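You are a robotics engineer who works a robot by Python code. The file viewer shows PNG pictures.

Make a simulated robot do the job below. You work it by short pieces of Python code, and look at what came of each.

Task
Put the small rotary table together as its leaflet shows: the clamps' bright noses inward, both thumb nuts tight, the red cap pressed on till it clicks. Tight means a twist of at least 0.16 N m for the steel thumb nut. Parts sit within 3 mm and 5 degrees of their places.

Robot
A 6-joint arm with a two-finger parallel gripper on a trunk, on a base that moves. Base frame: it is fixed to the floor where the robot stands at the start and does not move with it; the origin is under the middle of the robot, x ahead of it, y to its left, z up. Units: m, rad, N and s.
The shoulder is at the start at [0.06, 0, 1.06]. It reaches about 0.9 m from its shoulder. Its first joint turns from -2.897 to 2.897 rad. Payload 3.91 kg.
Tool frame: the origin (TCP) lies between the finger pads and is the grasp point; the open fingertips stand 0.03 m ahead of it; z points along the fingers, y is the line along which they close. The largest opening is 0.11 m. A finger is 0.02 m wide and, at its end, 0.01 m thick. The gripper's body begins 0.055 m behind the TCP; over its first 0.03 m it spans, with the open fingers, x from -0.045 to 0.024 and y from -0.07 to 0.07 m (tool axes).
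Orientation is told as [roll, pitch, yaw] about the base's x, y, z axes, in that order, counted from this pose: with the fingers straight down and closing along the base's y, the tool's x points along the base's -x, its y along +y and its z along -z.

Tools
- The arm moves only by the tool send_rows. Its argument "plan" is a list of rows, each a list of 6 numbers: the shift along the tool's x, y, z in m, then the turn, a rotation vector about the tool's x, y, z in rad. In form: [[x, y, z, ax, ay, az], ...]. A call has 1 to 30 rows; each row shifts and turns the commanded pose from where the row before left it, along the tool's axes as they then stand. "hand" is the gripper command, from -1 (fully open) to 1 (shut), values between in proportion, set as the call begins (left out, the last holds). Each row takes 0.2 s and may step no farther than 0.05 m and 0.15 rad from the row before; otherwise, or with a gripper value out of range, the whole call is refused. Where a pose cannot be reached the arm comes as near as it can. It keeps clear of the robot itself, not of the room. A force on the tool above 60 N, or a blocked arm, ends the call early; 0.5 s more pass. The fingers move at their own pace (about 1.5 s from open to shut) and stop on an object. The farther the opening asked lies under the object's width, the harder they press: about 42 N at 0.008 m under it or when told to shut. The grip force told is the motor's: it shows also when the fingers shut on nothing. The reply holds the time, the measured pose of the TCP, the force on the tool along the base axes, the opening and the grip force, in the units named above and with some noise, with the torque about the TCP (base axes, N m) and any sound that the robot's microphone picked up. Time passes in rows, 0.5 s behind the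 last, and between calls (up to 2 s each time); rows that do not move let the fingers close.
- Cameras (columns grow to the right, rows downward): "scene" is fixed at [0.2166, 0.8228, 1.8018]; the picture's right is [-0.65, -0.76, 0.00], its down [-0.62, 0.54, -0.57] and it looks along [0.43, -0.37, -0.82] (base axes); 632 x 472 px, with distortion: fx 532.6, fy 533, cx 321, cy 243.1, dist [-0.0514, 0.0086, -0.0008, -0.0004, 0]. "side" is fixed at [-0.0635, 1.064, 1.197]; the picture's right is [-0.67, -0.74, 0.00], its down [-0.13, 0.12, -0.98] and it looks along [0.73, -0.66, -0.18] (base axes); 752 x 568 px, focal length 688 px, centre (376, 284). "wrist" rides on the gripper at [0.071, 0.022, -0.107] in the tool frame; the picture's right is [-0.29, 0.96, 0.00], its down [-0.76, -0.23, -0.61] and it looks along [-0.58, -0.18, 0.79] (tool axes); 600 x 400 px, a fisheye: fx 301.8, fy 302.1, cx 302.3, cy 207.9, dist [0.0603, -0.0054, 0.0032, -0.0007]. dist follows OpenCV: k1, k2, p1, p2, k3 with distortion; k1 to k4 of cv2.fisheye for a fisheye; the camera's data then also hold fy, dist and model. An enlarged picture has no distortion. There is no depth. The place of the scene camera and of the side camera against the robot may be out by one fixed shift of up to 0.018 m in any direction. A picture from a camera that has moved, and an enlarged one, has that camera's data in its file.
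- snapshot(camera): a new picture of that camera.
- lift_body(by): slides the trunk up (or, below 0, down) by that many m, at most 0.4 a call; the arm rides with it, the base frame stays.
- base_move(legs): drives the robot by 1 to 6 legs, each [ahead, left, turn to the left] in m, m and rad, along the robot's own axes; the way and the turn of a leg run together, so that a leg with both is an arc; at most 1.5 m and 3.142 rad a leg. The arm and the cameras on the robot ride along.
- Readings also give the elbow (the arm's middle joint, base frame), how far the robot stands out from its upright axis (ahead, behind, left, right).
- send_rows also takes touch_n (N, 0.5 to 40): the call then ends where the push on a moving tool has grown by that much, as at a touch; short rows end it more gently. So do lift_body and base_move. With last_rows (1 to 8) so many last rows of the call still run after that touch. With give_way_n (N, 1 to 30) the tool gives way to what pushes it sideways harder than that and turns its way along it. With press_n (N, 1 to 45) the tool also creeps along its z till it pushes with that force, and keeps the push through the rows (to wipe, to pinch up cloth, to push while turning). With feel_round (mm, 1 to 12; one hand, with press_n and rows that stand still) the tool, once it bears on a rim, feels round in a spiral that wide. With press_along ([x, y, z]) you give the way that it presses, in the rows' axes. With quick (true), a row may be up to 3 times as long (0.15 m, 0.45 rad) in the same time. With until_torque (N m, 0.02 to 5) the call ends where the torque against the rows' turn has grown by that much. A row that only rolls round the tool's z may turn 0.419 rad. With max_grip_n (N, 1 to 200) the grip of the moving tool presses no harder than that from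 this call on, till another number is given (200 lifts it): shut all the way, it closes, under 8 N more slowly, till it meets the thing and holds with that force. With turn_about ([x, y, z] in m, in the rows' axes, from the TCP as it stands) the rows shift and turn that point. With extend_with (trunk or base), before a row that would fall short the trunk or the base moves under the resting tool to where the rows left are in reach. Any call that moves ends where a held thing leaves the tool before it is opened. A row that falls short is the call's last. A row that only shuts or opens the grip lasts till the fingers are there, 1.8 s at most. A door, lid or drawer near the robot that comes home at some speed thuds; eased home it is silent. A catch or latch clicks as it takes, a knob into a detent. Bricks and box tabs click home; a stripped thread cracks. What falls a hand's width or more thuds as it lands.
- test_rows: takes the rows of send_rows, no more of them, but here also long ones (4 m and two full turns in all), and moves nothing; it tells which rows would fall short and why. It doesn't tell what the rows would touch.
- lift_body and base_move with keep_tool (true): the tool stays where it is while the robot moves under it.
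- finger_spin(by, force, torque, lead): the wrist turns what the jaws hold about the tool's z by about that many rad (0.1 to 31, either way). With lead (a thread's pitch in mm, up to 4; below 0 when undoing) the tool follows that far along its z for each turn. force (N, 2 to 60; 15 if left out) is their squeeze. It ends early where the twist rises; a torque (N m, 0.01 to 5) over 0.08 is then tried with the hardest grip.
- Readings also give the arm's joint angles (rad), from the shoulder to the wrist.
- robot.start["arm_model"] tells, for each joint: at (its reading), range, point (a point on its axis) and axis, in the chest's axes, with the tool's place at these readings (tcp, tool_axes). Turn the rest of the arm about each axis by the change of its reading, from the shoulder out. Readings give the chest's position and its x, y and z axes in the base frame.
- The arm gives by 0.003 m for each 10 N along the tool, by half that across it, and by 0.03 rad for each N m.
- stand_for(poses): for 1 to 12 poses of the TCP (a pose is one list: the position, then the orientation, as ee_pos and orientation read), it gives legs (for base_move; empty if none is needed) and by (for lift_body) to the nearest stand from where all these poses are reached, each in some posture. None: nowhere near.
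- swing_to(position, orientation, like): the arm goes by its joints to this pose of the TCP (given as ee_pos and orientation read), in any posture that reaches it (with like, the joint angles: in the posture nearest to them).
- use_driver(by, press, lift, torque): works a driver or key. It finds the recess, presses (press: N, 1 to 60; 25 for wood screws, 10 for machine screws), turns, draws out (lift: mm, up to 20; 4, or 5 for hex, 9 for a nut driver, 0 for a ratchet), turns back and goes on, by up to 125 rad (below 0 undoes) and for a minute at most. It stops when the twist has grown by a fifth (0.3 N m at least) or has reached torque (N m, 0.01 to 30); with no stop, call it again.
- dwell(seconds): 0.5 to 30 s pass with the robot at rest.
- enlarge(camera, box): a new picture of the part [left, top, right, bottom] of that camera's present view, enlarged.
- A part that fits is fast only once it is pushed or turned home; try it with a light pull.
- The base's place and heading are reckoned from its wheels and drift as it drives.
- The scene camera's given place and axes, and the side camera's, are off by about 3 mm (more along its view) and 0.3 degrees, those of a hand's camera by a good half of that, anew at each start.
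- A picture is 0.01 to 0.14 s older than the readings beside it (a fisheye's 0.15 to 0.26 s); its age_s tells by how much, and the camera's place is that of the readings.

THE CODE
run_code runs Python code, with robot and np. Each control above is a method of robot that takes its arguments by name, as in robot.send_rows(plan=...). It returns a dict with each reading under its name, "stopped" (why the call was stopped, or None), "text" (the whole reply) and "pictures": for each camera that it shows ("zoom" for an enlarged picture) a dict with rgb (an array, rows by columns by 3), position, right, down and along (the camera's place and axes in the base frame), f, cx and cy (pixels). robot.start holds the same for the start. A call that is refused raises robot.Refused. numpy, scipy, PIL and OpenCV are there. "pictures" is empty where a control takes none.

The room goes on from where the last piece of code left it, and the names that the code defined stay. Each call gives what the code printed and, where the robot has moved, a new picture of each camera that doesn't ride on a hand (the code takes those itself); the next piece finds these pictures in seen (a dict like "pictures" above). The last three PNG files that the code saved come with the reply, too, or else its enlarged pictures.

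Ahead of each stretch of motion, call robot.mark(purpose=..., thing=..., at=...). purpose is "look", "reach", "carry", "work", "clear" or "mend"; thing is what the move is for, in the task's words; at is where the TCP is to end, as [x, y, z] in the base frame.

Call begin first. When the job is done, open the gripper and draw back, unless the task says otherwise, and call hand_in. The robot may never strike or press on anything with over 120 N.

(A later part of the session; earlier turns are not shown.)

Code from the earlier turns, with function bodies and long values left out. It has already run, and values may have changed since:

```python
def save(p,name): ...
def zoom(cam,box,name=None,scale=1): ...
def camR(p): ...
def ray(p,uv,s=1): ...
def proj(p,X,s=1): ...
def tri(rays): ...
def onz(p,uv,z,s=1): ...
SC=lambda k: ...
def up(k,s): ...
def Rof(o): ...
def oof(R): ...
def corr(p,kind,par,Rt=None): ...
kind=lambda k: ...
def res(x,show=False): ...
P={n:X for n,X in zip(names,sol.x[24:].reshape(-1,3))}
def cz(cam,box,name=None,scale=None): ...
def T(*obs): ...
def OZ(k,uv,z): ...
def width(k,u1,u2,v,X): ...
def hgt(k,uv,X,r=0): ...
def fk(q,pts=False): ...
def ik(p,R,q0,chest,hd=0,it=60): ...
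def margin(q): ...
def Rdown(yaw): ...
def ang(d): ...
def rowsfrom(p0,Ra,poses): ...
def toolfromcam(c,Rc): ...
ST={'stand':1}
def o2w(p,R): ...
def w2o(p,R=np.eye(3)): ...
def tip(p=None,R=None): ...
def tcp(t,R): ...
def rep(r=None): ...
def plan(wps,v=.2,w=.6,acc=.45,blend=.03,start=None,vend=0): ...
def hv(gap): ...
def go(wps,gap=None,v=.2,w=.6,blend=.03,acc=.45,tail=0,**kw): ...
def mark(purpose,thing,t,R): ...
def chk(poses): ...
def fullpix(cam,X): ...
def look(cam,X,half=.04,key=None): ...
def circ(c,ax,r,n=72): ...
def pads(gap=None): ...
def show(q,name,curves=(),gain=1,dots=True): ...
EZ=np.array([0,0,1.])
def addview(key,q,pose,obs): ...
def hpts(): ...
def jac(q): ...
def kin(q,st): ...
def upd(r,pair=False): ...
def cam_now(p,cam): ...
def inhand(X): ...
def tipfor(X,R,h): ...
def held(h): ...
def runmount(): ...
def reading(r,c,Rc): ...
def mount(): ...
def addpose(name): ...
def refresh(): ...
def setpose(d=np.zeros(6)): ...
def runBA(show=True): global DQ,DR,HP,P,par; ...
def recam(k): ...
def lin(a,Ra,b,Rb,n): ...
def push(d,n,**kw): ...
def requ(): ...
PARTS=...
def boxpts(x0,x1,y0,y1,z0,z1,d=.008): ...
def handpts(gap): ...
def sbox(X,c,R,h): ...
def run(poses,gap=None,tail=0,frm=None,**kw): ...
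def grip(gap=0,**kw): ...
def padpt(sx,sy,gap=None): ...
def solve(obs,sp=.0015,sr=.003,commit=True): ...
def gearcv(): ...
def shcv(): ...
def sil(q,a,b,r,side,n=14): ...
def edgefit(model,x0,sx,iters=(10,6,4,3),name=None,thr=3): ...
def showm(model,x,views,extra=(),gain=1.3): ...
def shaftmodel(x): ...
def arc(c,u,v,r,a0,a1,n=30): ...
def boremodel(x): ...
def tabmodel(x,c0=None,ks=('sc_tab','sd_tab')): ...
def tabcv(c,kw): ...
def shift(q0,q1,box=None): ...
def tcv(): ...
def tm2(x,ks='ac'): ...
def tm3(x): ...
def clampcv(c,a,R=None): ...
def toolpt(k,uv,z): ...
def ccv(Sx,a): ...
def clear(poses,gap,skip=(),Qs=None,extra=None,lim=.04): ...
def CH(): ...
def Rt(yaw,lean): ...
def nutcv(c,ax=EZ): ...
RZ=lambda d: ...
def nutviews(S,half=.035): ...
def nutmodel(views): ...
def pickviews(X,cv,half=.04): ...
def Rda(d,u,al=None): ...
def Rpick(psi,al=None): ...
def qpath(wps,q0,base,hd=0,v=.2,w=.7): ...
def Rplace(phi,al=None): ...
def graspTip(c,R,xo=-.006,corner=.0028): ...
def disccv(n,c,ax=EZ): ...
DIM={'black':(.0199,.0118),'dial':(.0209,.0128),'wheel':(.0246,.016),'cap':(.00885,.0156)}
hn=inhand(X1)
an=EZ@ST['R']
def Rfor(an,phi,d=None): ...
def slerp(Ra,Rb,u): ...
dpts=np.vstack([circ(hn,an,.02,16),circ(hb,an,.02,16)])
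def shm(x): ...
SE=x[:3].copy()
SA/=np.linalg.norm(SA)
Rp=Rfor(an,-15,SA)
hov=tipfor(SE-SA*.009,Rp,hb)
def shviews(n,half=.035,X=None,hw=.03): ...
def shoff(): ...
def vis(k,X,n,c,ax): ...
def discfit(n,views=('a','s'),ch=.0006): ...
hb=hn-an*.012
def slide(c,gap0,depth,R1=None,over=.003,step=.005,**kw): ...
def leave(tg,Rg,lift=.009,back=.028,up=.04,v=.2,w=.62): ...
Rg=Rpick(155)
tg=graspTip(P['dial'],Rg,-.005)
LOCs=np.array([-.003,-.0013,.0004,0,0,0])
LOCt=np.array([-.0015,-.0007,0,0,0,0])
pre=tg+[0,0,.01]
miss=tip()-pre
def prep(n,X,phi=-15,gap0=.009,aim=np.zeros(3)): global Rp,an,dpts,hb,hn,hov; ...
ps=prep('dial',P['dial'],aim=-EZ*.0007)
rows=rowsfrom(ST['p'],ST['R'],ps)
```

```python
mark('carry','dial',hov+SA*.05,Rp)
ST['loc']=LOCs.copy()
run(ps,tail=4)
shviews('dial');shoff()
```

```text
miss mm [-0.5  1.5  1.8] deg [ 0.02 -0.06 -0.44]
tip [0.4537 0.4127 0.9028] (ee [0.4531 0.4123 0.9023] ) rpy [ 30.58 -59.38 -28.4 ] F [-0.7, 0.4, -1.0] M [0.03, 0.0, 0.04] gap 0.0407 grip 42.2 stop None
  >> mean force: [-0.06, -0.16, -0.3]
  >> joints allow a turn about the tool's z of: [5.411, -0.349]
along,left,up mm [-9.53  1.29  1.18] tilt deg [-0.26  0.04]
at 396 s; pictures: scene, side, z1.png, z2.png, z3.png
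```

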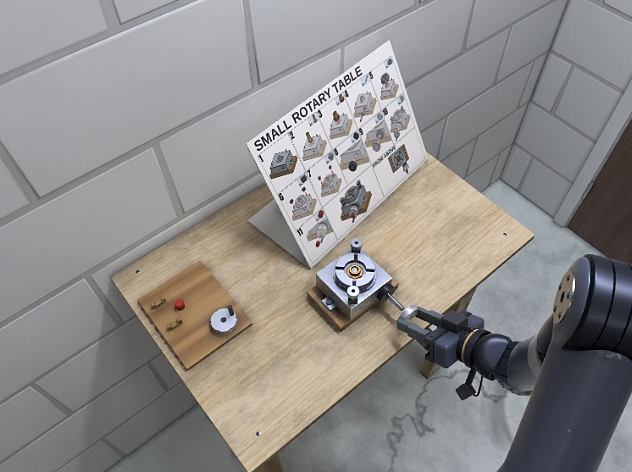

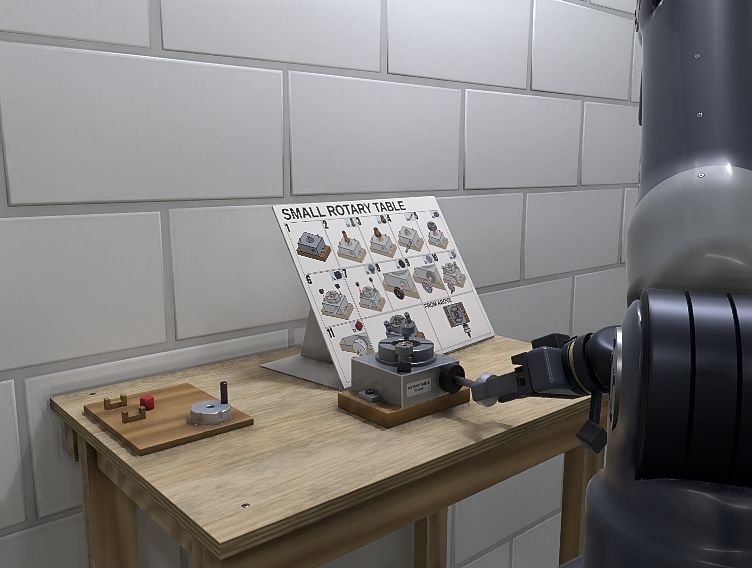

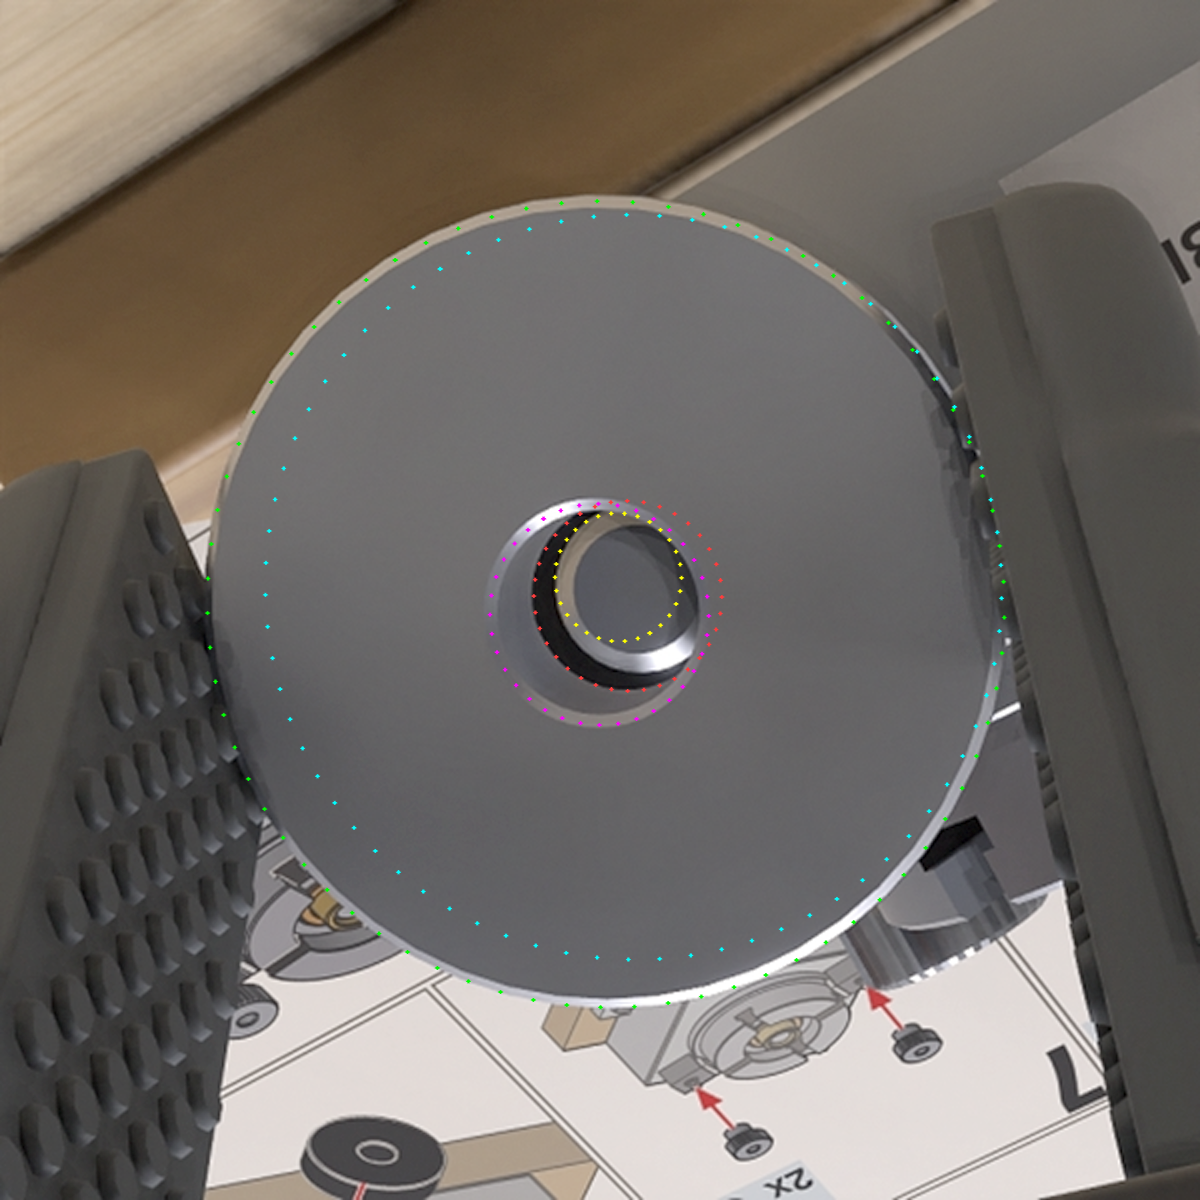

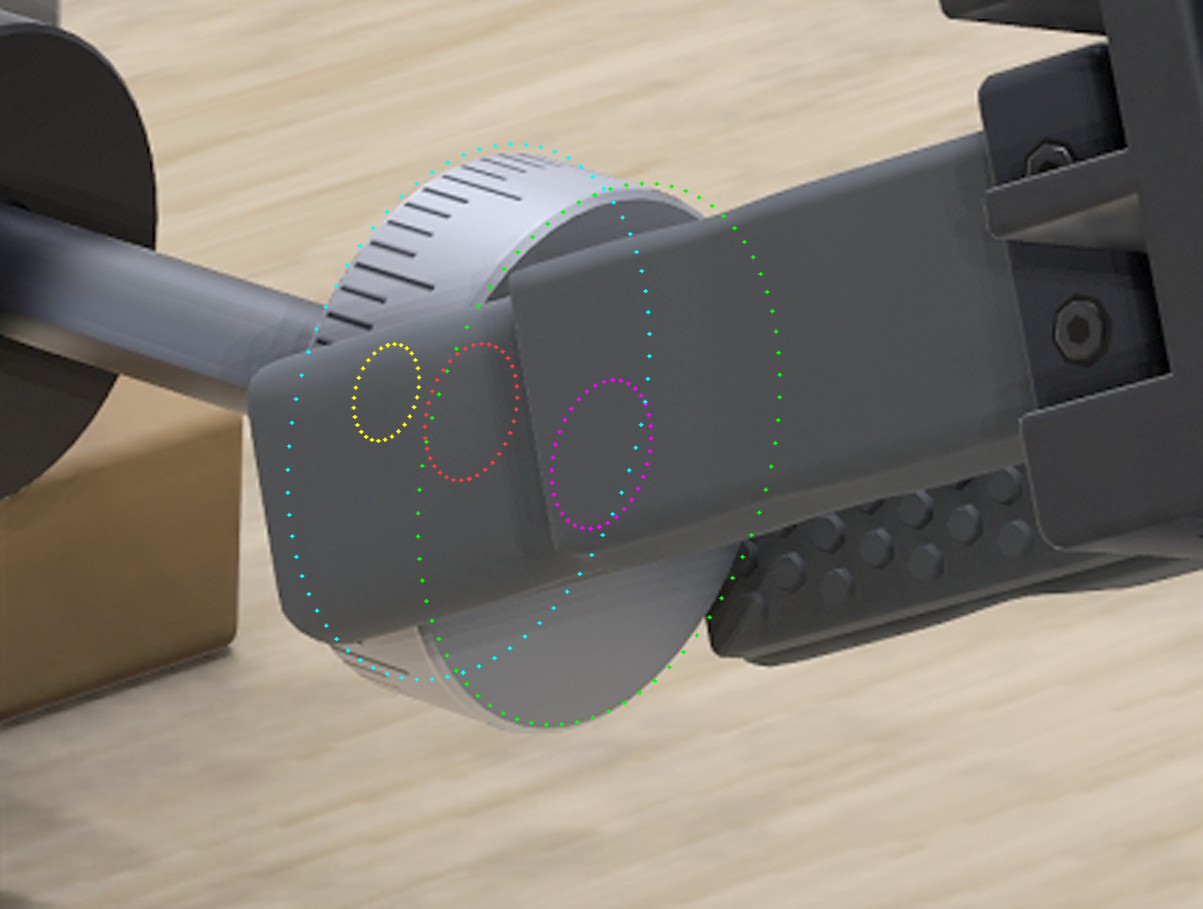

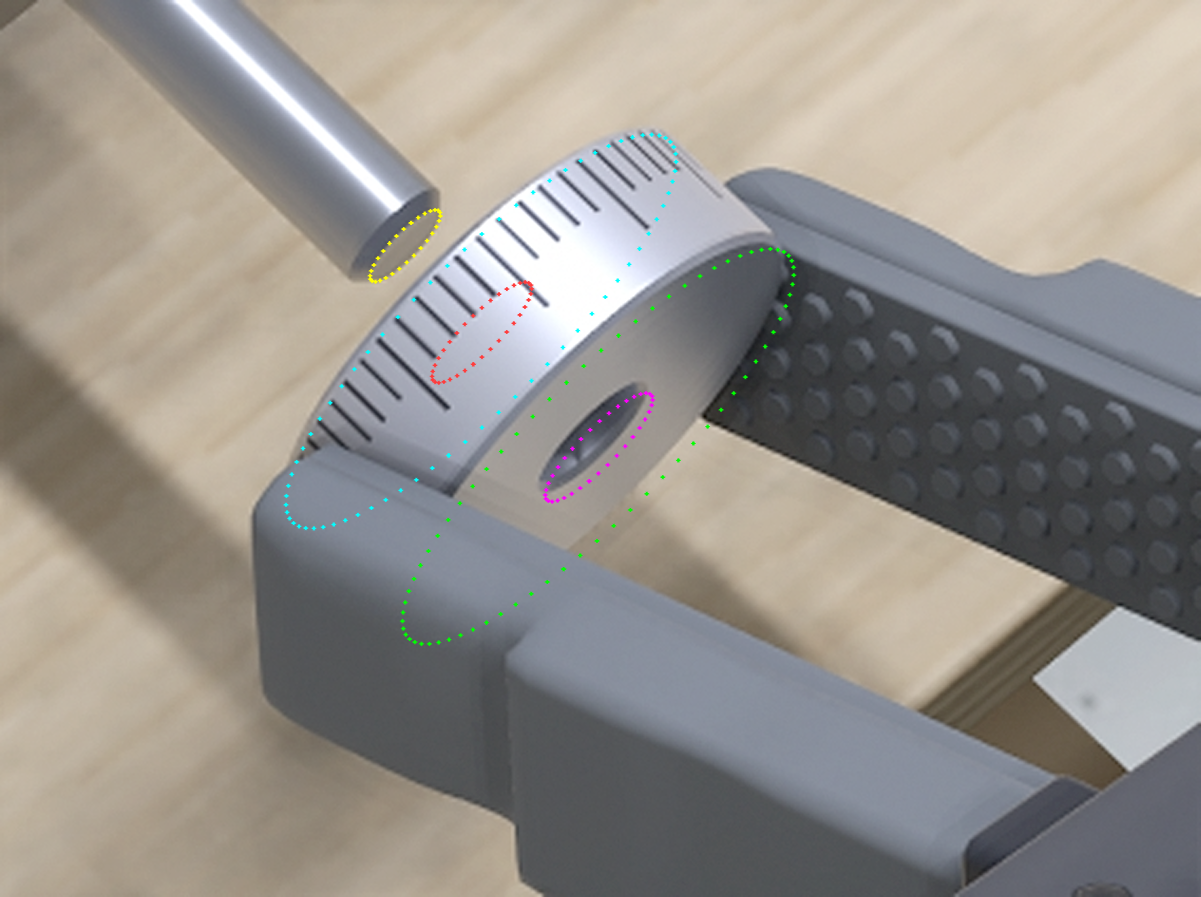

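```python
solve([('b','W',SE,(636,588),2),('s','H',hn,(593,435),1.5)],sp=.003);off=shoff()
g0=-(held(hb)-SE)@SA
slide(-off*.7,g0,.0409,touch_n=11,give_way_n=3)
shviews('dial');shoff()
```

```text
d mm/mrad [ 1.3 -0.9 -1.1  0.   0.2  0.5] res [ 0.2 -0.3 -0.3  0.2] sd [0.1 0.1 0.2 3.  3.  2.9]
tip [0.455  0.4118 0.9017] rpy [ 30.56 -59.37 -28.36] loc [-1.7 -2.2 -0.7 -0.2  0.7  3.5]
along,left,up mm [-8.24  0.44  0.11] tilt deg [-0.24  0.02]
miss mm [-3.1  0.4 -0.2] deg [ 0.04  0.06 -0.12]
tip [0.504  0.4107 0.9014] (ee [0.504  0.4109 0.9019] ) rpy [ 30.57 -59.34 -28.41] F [-8.9, 0.1, 0.6] M [0.01, -0.02, 0.07] gap 0.0407 grip 42.3 stop None
  >> joints allow a turn about the tool's z of: [5.411, -0.524]
along,left,up mm [40.82  0.46 -0.2 ] tilt deg [-0.28  0.  ]
at 398 s; pictures: scene, side, z1.png, z2.png, z3.png
```

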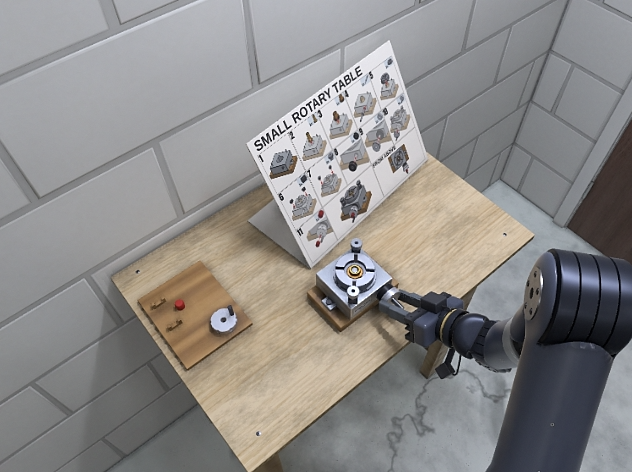

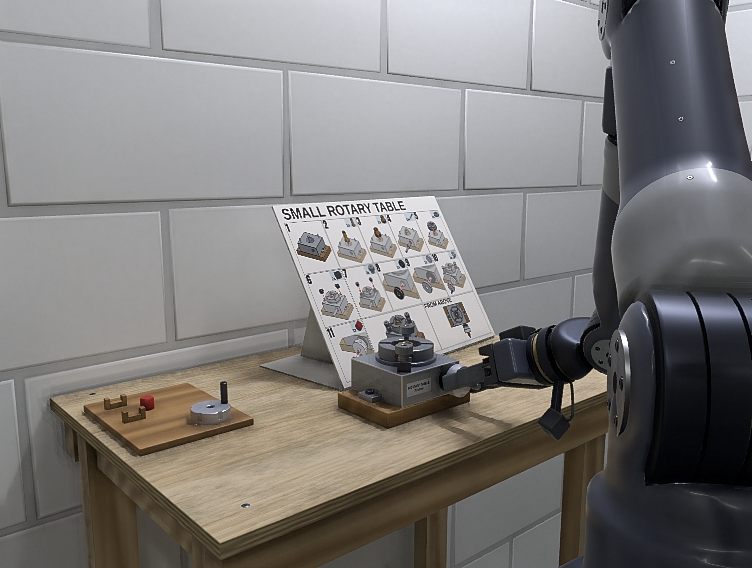

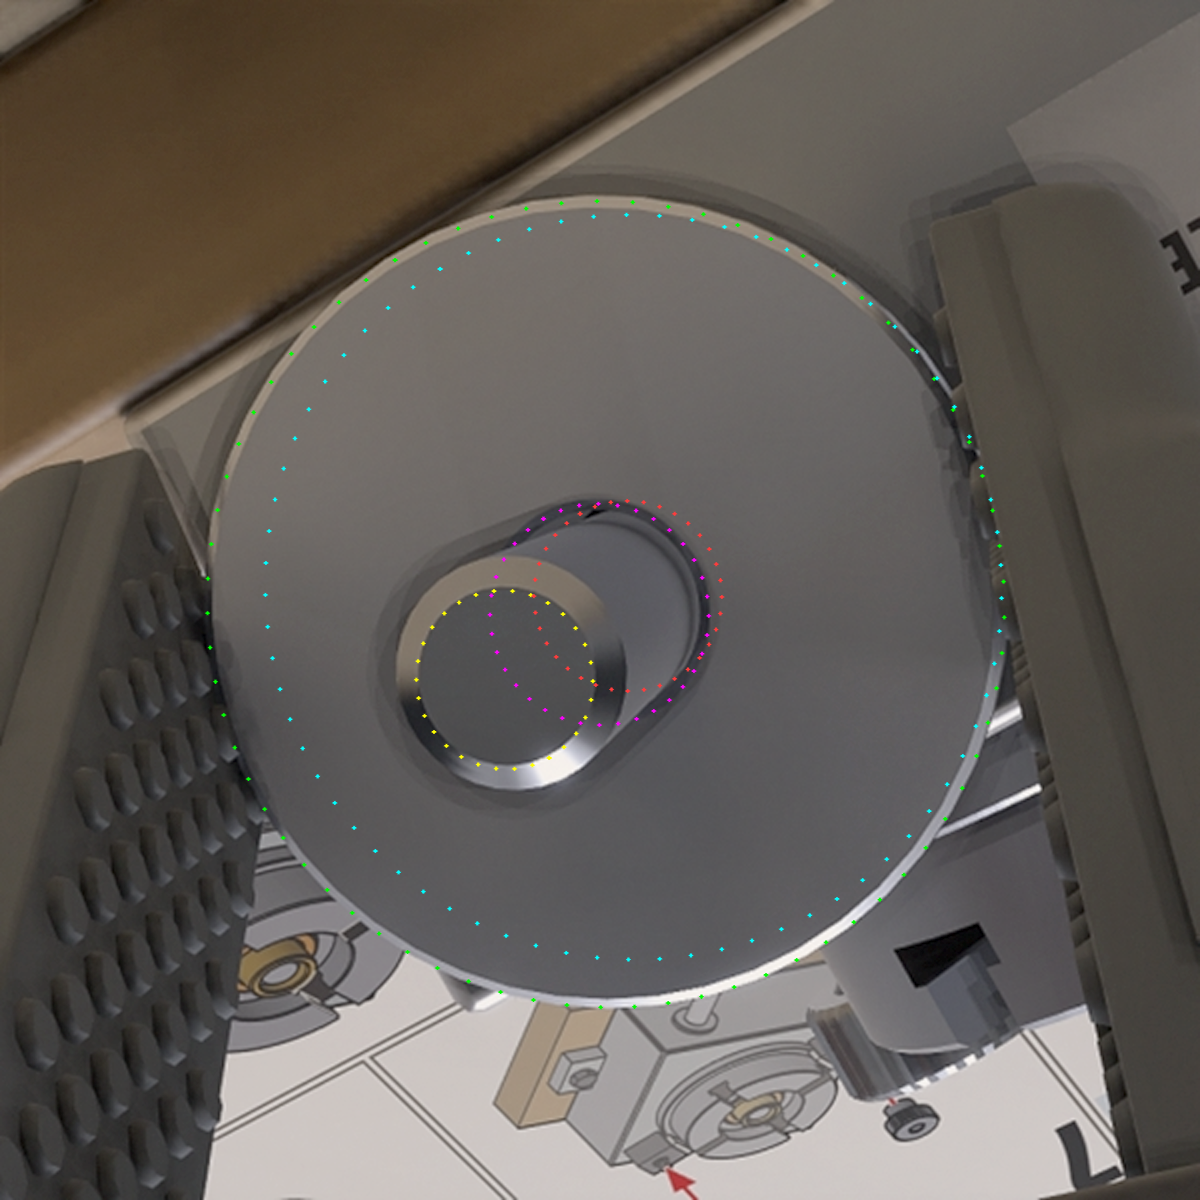

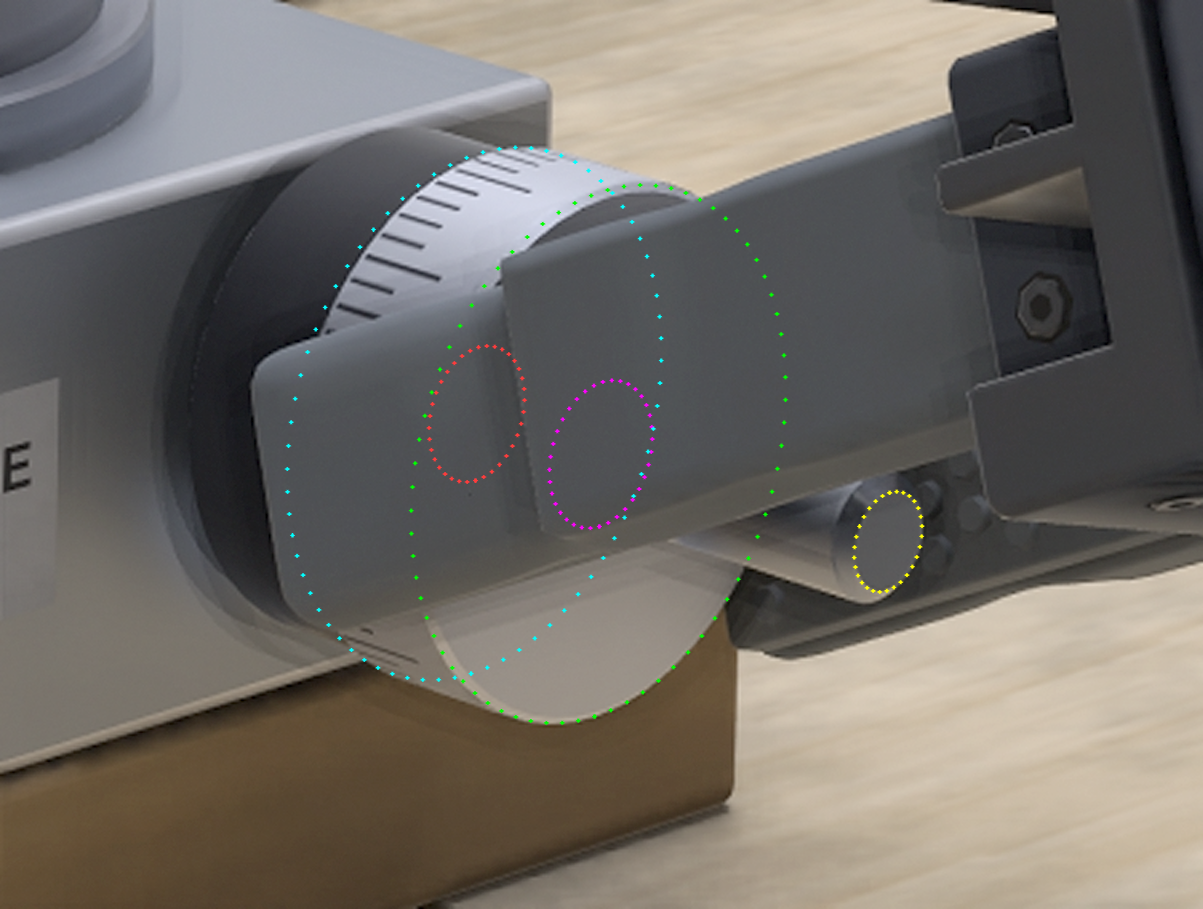

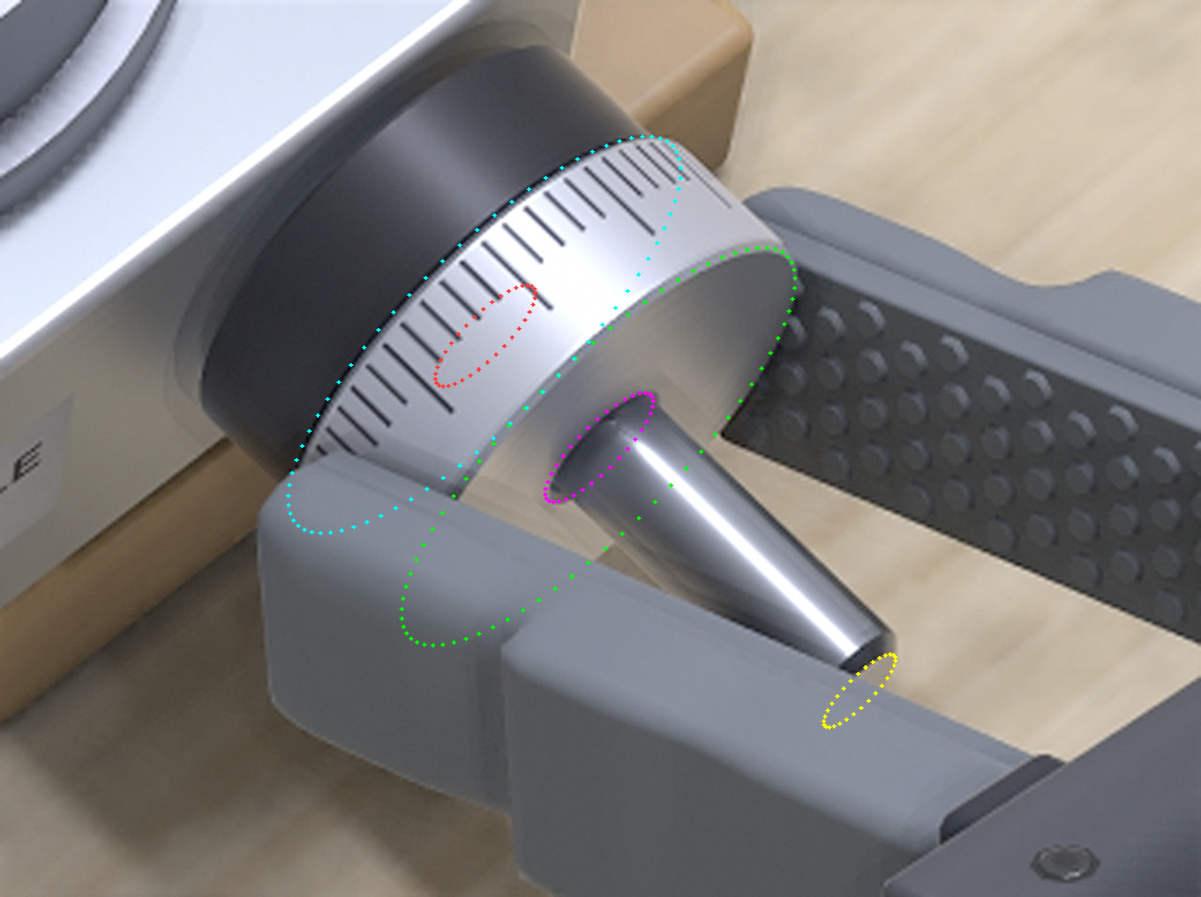

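```python
solve([('b','W',SE,(508,677),2),('s','H',hn,(602,448),1.5)],sp=.003);shoff()
hd_=P['handle']-P['wheel'];up_az=np.degrees(np.arctan2(-hd_[1],-hd_[0]));print(up_az)
Rg=Rpick(up_az-15);tg=graspTip(P['wheel'],Rg,-.005,.004)
print('handle at place',Rplace(-15)@(Rg.T@np.r_[hd_[:2],0]))
PARTS['dialP']=(SE+SA*.0345+EZ*.021,.012)
def leave(tg,Rg,lift=.009,back=.028,up=.04,v=.21,w=.68):
    t0=tip();R=ST['R'];u=-R[:,0]-SA*(-R[:,0]@SA);u/=np.linalg.norm(u);pre=tg+[0,0,lift]
    wps=[(t0-R[:,2]*.018,R),(t0-SA*back+u*up,R),(np.array([.50,.53,.995]),slerp(R,Rg,.38)),(np.array([pre[0]-.035,pre[1]-.01,.965]),slerp(R,Rg,.92)),(pre+[-.002,0.002,.035],Rg),(pre,Rg)]
    return plan(wps,v=v,w=w,blend=.02)
ps=leave(tg,Rg,lift=.012)
clear(ps,.06,lim=.05);print(len(ps));print(chk(ps)[:,:7].round(2));clear([(tcp(tg,Rg),Rg)],.056)
```

```text
d mm/mrad [-0.2 -0.2  0.   0.   0.1  0.4] res [-0.1  0.1  0.2 -0.1] sd [0.1 0.1 0.1 3.  3.  2.7]
tip [0.5038 0.4106 0.9014] rpy [ 30.56 -59.34 -28.38] loc [-1.5 -1.8 -0.5 -0.5 -0.3  3.1]
along,left,up mm [40.61  0.31 -0.2 ] tilt deg [-0.26 -0.01]
89.40628260378749
handle at place [ 0.      0.     -0.0193]
rows 20 ik err 0.0 margin 0.46 max dq 0.25 q end [-0.17  1.19  0.    0.67 -0.42  1.5  -1.05]
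{'wheel': (5.1, 19), 'dialP': (15.7, 0), 'tray': (16.9, 19), 'blackP': (19.9, 0), 'shaft2': (19.9, 0), 'handle': (20.5, 18), 'shaft': (20.6, 0), 'bench': (25.8, 19), 'housing': (26.3, 0), 'board': (33.7, 0), 'flange': (35.3, 0), 'nutN': (35.5, 6), 'clampN': (36.7, 0), 'table': (39.3, 0)}
20
rows 20 ik err 0.0 margin 0.46 max dq 0.25 q end [-0.17  1.19  0.    0.67 -0.42  1.5  -1.05]
[[ 0.93  0.81  0.    1.94  1.89  0.96 -2.44]
 [ 0.98  0.75  0.    1.97  1.82  0.96 -2.38]
 [ 0.96  0.64  0.    1.98  1.7   0.89 -2.3 ]
 [ 0.89  0.56  0.    1.98  1.58  0.8  -2.22]
 [ 0.81  0.48  0.    1.98  1.43  0.72 -2.1 ]
 [ 0.72  0.42  0.    1.96  1.23  0.66 -1.94]
 [ 0.63  0.36  0.    1.93  1.    0.62 -1.73]
 [ 0.53  0.32  0.    1.9   0.75  0.62 -1.5 ]
 [ 0.43  0.34  0.    1.83  0.52  0.64 -1.31]
 [ 0.33  0.39  0.    1.74  0.32  0.69 -1.15]
 [ 0.24  0.44  0.    1.65  0.16  0.77 -1.03]
 [ 0.16  0.51  0.    1.54  0.03  0.86 -0.95]
 [ 0.09  0.58  0.    1.43 -0.08  0.97 -0.91]
 [ 0.02  0.66  0.    1.31 -0.16  1.09 -0.9 ]
 [-0.04  0.75  0.    1.18 -0.23  1.21 -0.92]
 [-0.1   0.85  0.    1.03 -0.29  1.34 -0.95]
 [-0.14  0.97  0.    0.87 -0.36  1.46 -1.  ]
 [-0.17  1.13  0.    0.68 -0.42  1.55 -1.06]
 [-0.17  1.17  0.    0.67 -0.42  1.52 -1.05]
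 [-0.17  1.19  0.    0.67 -0.42  1.5  -1.05]]
rows 1 ik err 0.0 margin 0.52 max dq 0 q end [-0.17  1.2   0.    0.68 -0.42  1.48 -1.04]
{'wheel': (2.8, 0), 'tray': (4.9, 0), 'bench': (13.8, 0), 'handle': (19.1, 0)}
at 398 s; pictures: none, as the robot has not moved
```

```python
mark('clear','dial',tip()-ST['R'][:,2]*.018,ST['R'])
grip(.06)
ps=leave(tg,Rg,lift=.012,v=.185,w=.58)
mark('reach','handwheel',tg,Rg)
ST['loc']=LOCt.copy()
run(ps,tail=3)
wcv=lambda:disccv('wheel',P['wheel'])+[circ(P['handle'],EZ,.0036,24)]
pickviews(P['wheel'],wcv(),.05);print(inhand(P['wheel']))
c=SE+SA*(.0409-.0128);s=look('scene',c,.035,'s2');show(s,'z3.png',disccv('dial',c,-SA)+[circ(SE,SA,.00378,30)],gain=1.4)
```

```text
miss mm [0.4 0.3 0.1] deg [-0.02 -0.12 -0.01]
tip [0.5041 0.4108 0.9016] (ee [0.5042 0.4112 0.9022] ) rpy [ 30.59 -59.38 -28.41] F [1.2, -0.3, 0.3] M [0.01, 0.01, 0.01] gap 0.0598 grip 0.0 stop None
  >> mean force: [-0.12, 0.42, 0.52]
  >> joints allow a turn about the tool's z of: [5.411, -0.524]
miss mm [-0.1  2.2  0.6] deg [ 0.09 -0.    0.07]
tip [0.6846 0.6717 0.8908] (ee [0.6852 0.6718 0.8904] ) rpy [ 0.02 26.95 74.45] F [-0.1, 0.3, -0.8] M [-0.03, -0.01, 0.01] gap 0.0598 grip 0.0 stop None
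  >> mean force: [0.11, -0.06, -0.29]
  >> joints allow a turn about the tool's z of: [4.014, -1.92]
[-0.0044 -0.0006  0.0335]
at 406 s; pictures: scene, side, z1.png, z2.png, z3.png
```

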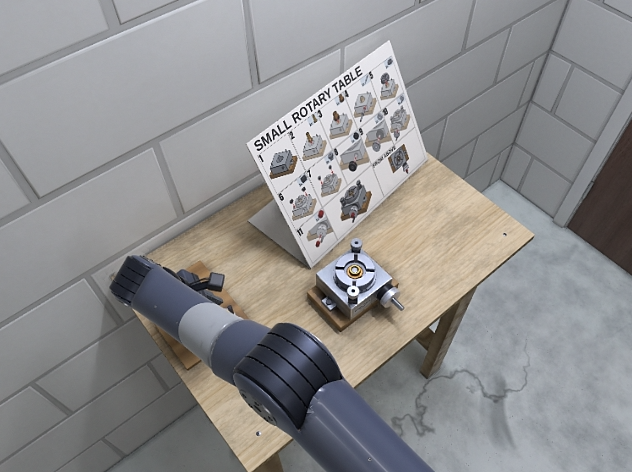

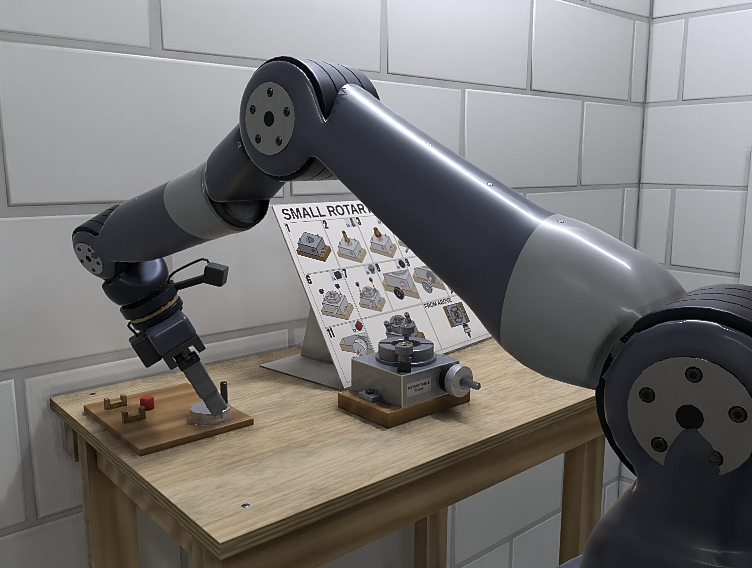

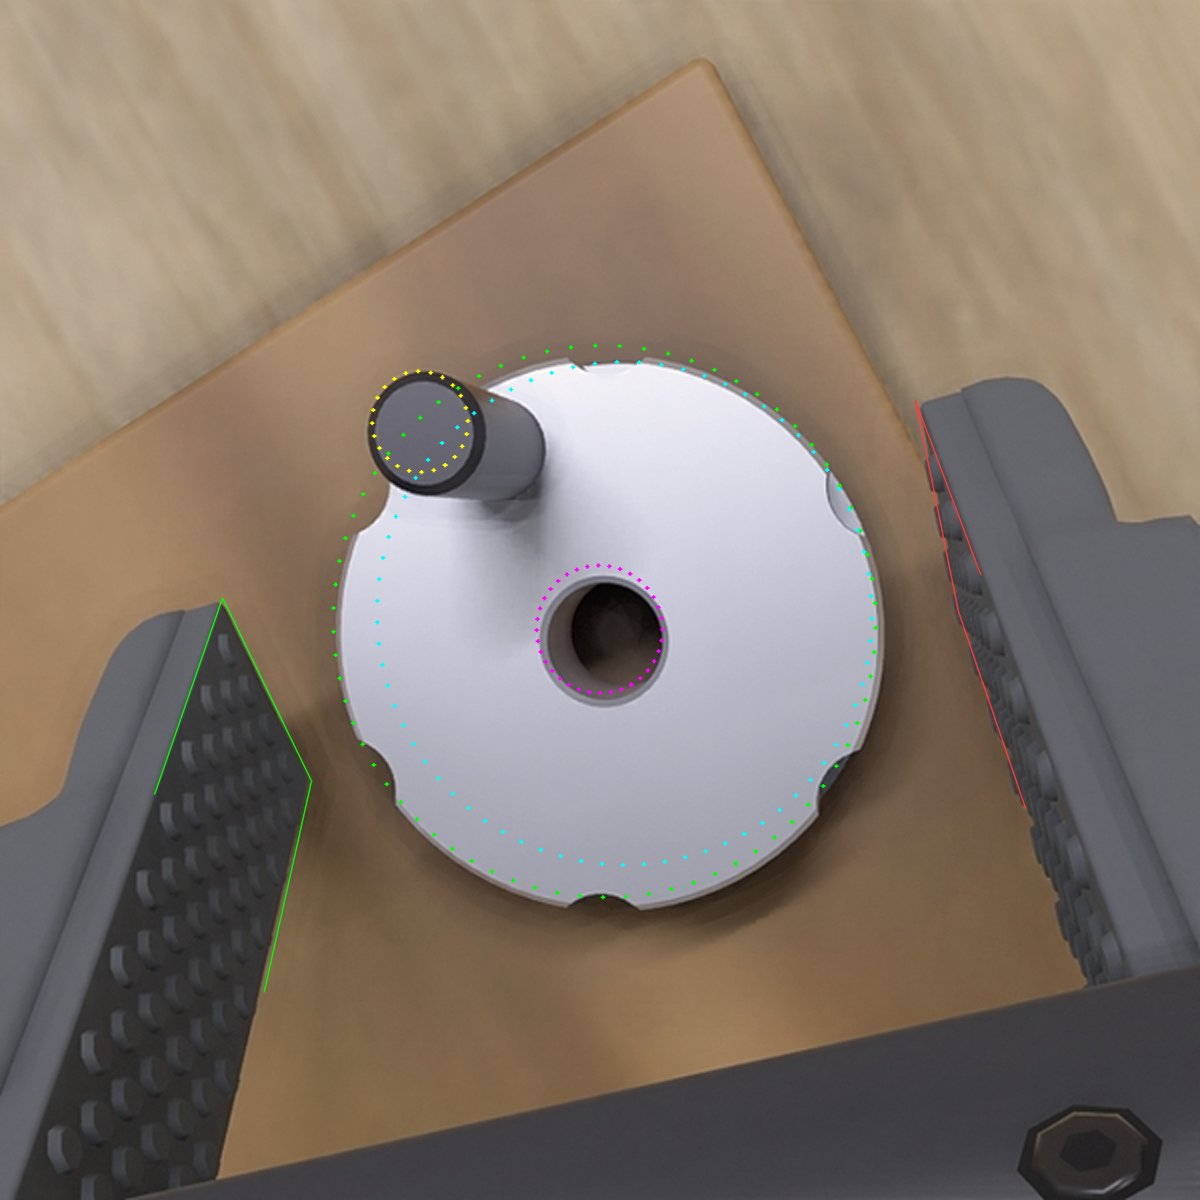

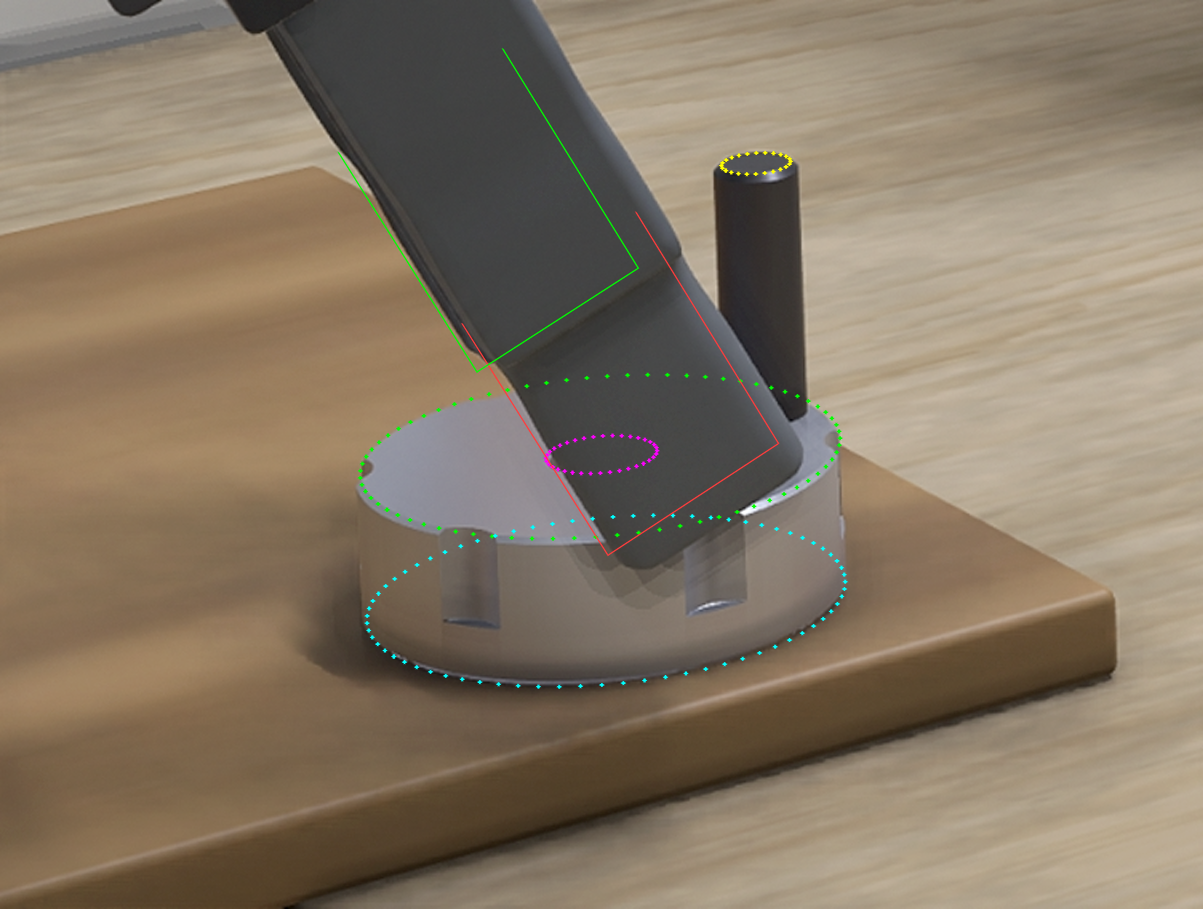

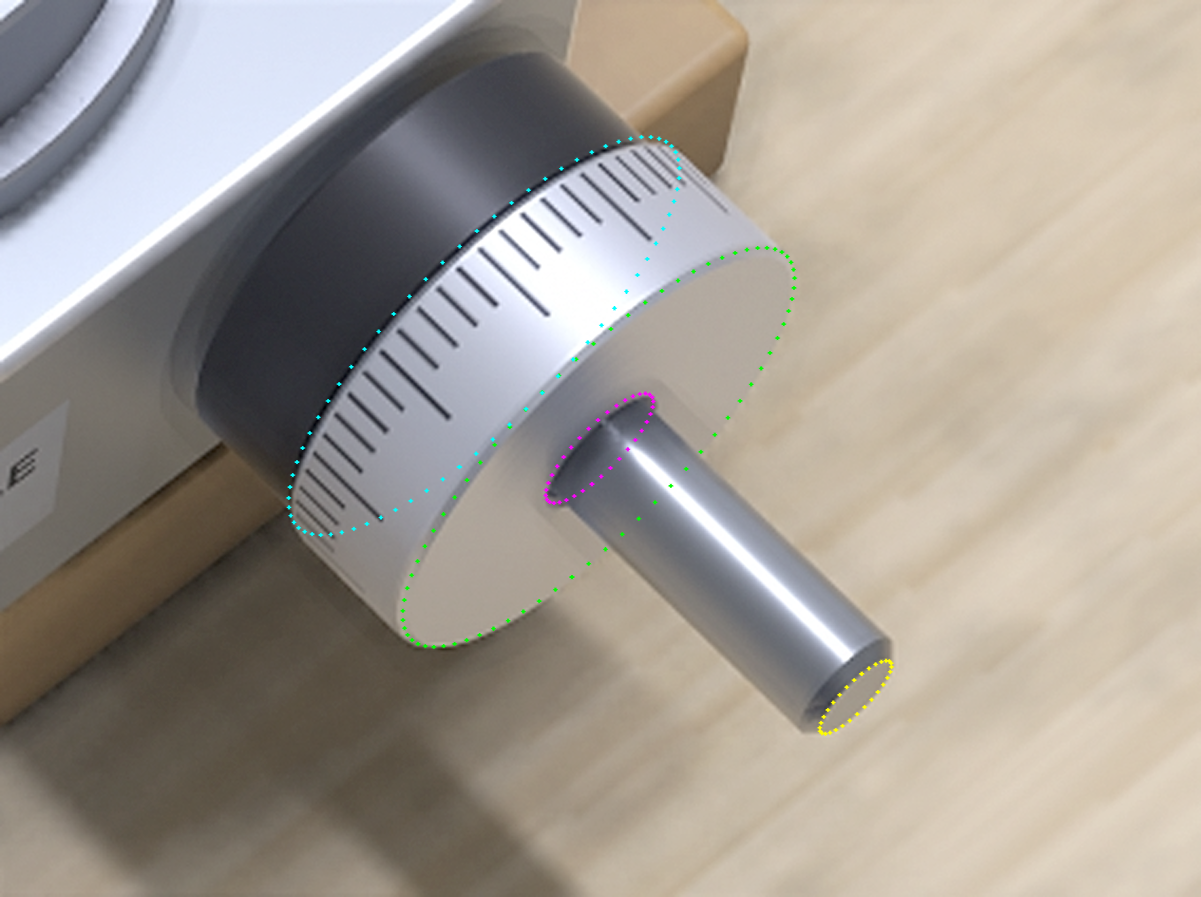

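```python
solve([('b','W',P['wheel'],(604,641)),('b','W',P['handle'],(424,432))])
pre=tg+[0,0,.012];miss=tip()-pre;print(miss*1e3)
go([(tg+.4*miss*np.array([1,1,.5]),Rg)],v=.045,acc=.14,tail=2,gap=.057)
pickviews(P['wheel'],wcv(),.05);print(inhand(P['wheel']))
```

```text
d mm/mrad [ 0.  -1.  -1.  -0.7  0.2  0.1] res [-0.2 -0.6  0.1  0.4] sd [0.2 0.2 1.3 3.1 2.9 2.9]
tip [0.6846 0.6706 0.8898] rpy [ 0.01 26.99 74.46] loc [-1.5 -1.7 -1.  -1.3  0.2 -0.3]
[-0.0058  1.1389 -0.4124]
miss mm [2.7 0.5 0.6] deg [-0.01  0.13  0.01]
tip [0.6863 0.6703 0.8786] (ee [0.6873 0.6705 0.8785] ) rpy [ 0.05 27.02 74.43] F [-0.5, 0.2, 0.6] M [0.0, 0.02, 0.0] gap 0.0567 grip 0.1 stop None
  >> mean force: [-0.07, 0.17, -0.1]
  >> joints allow a turn about the tool's z of: [4.014, -1.92]
[0.0003 0.0014 0.0222]
at 408 s; pictures: scene, side, z1.png, z2.png, z3.png
```

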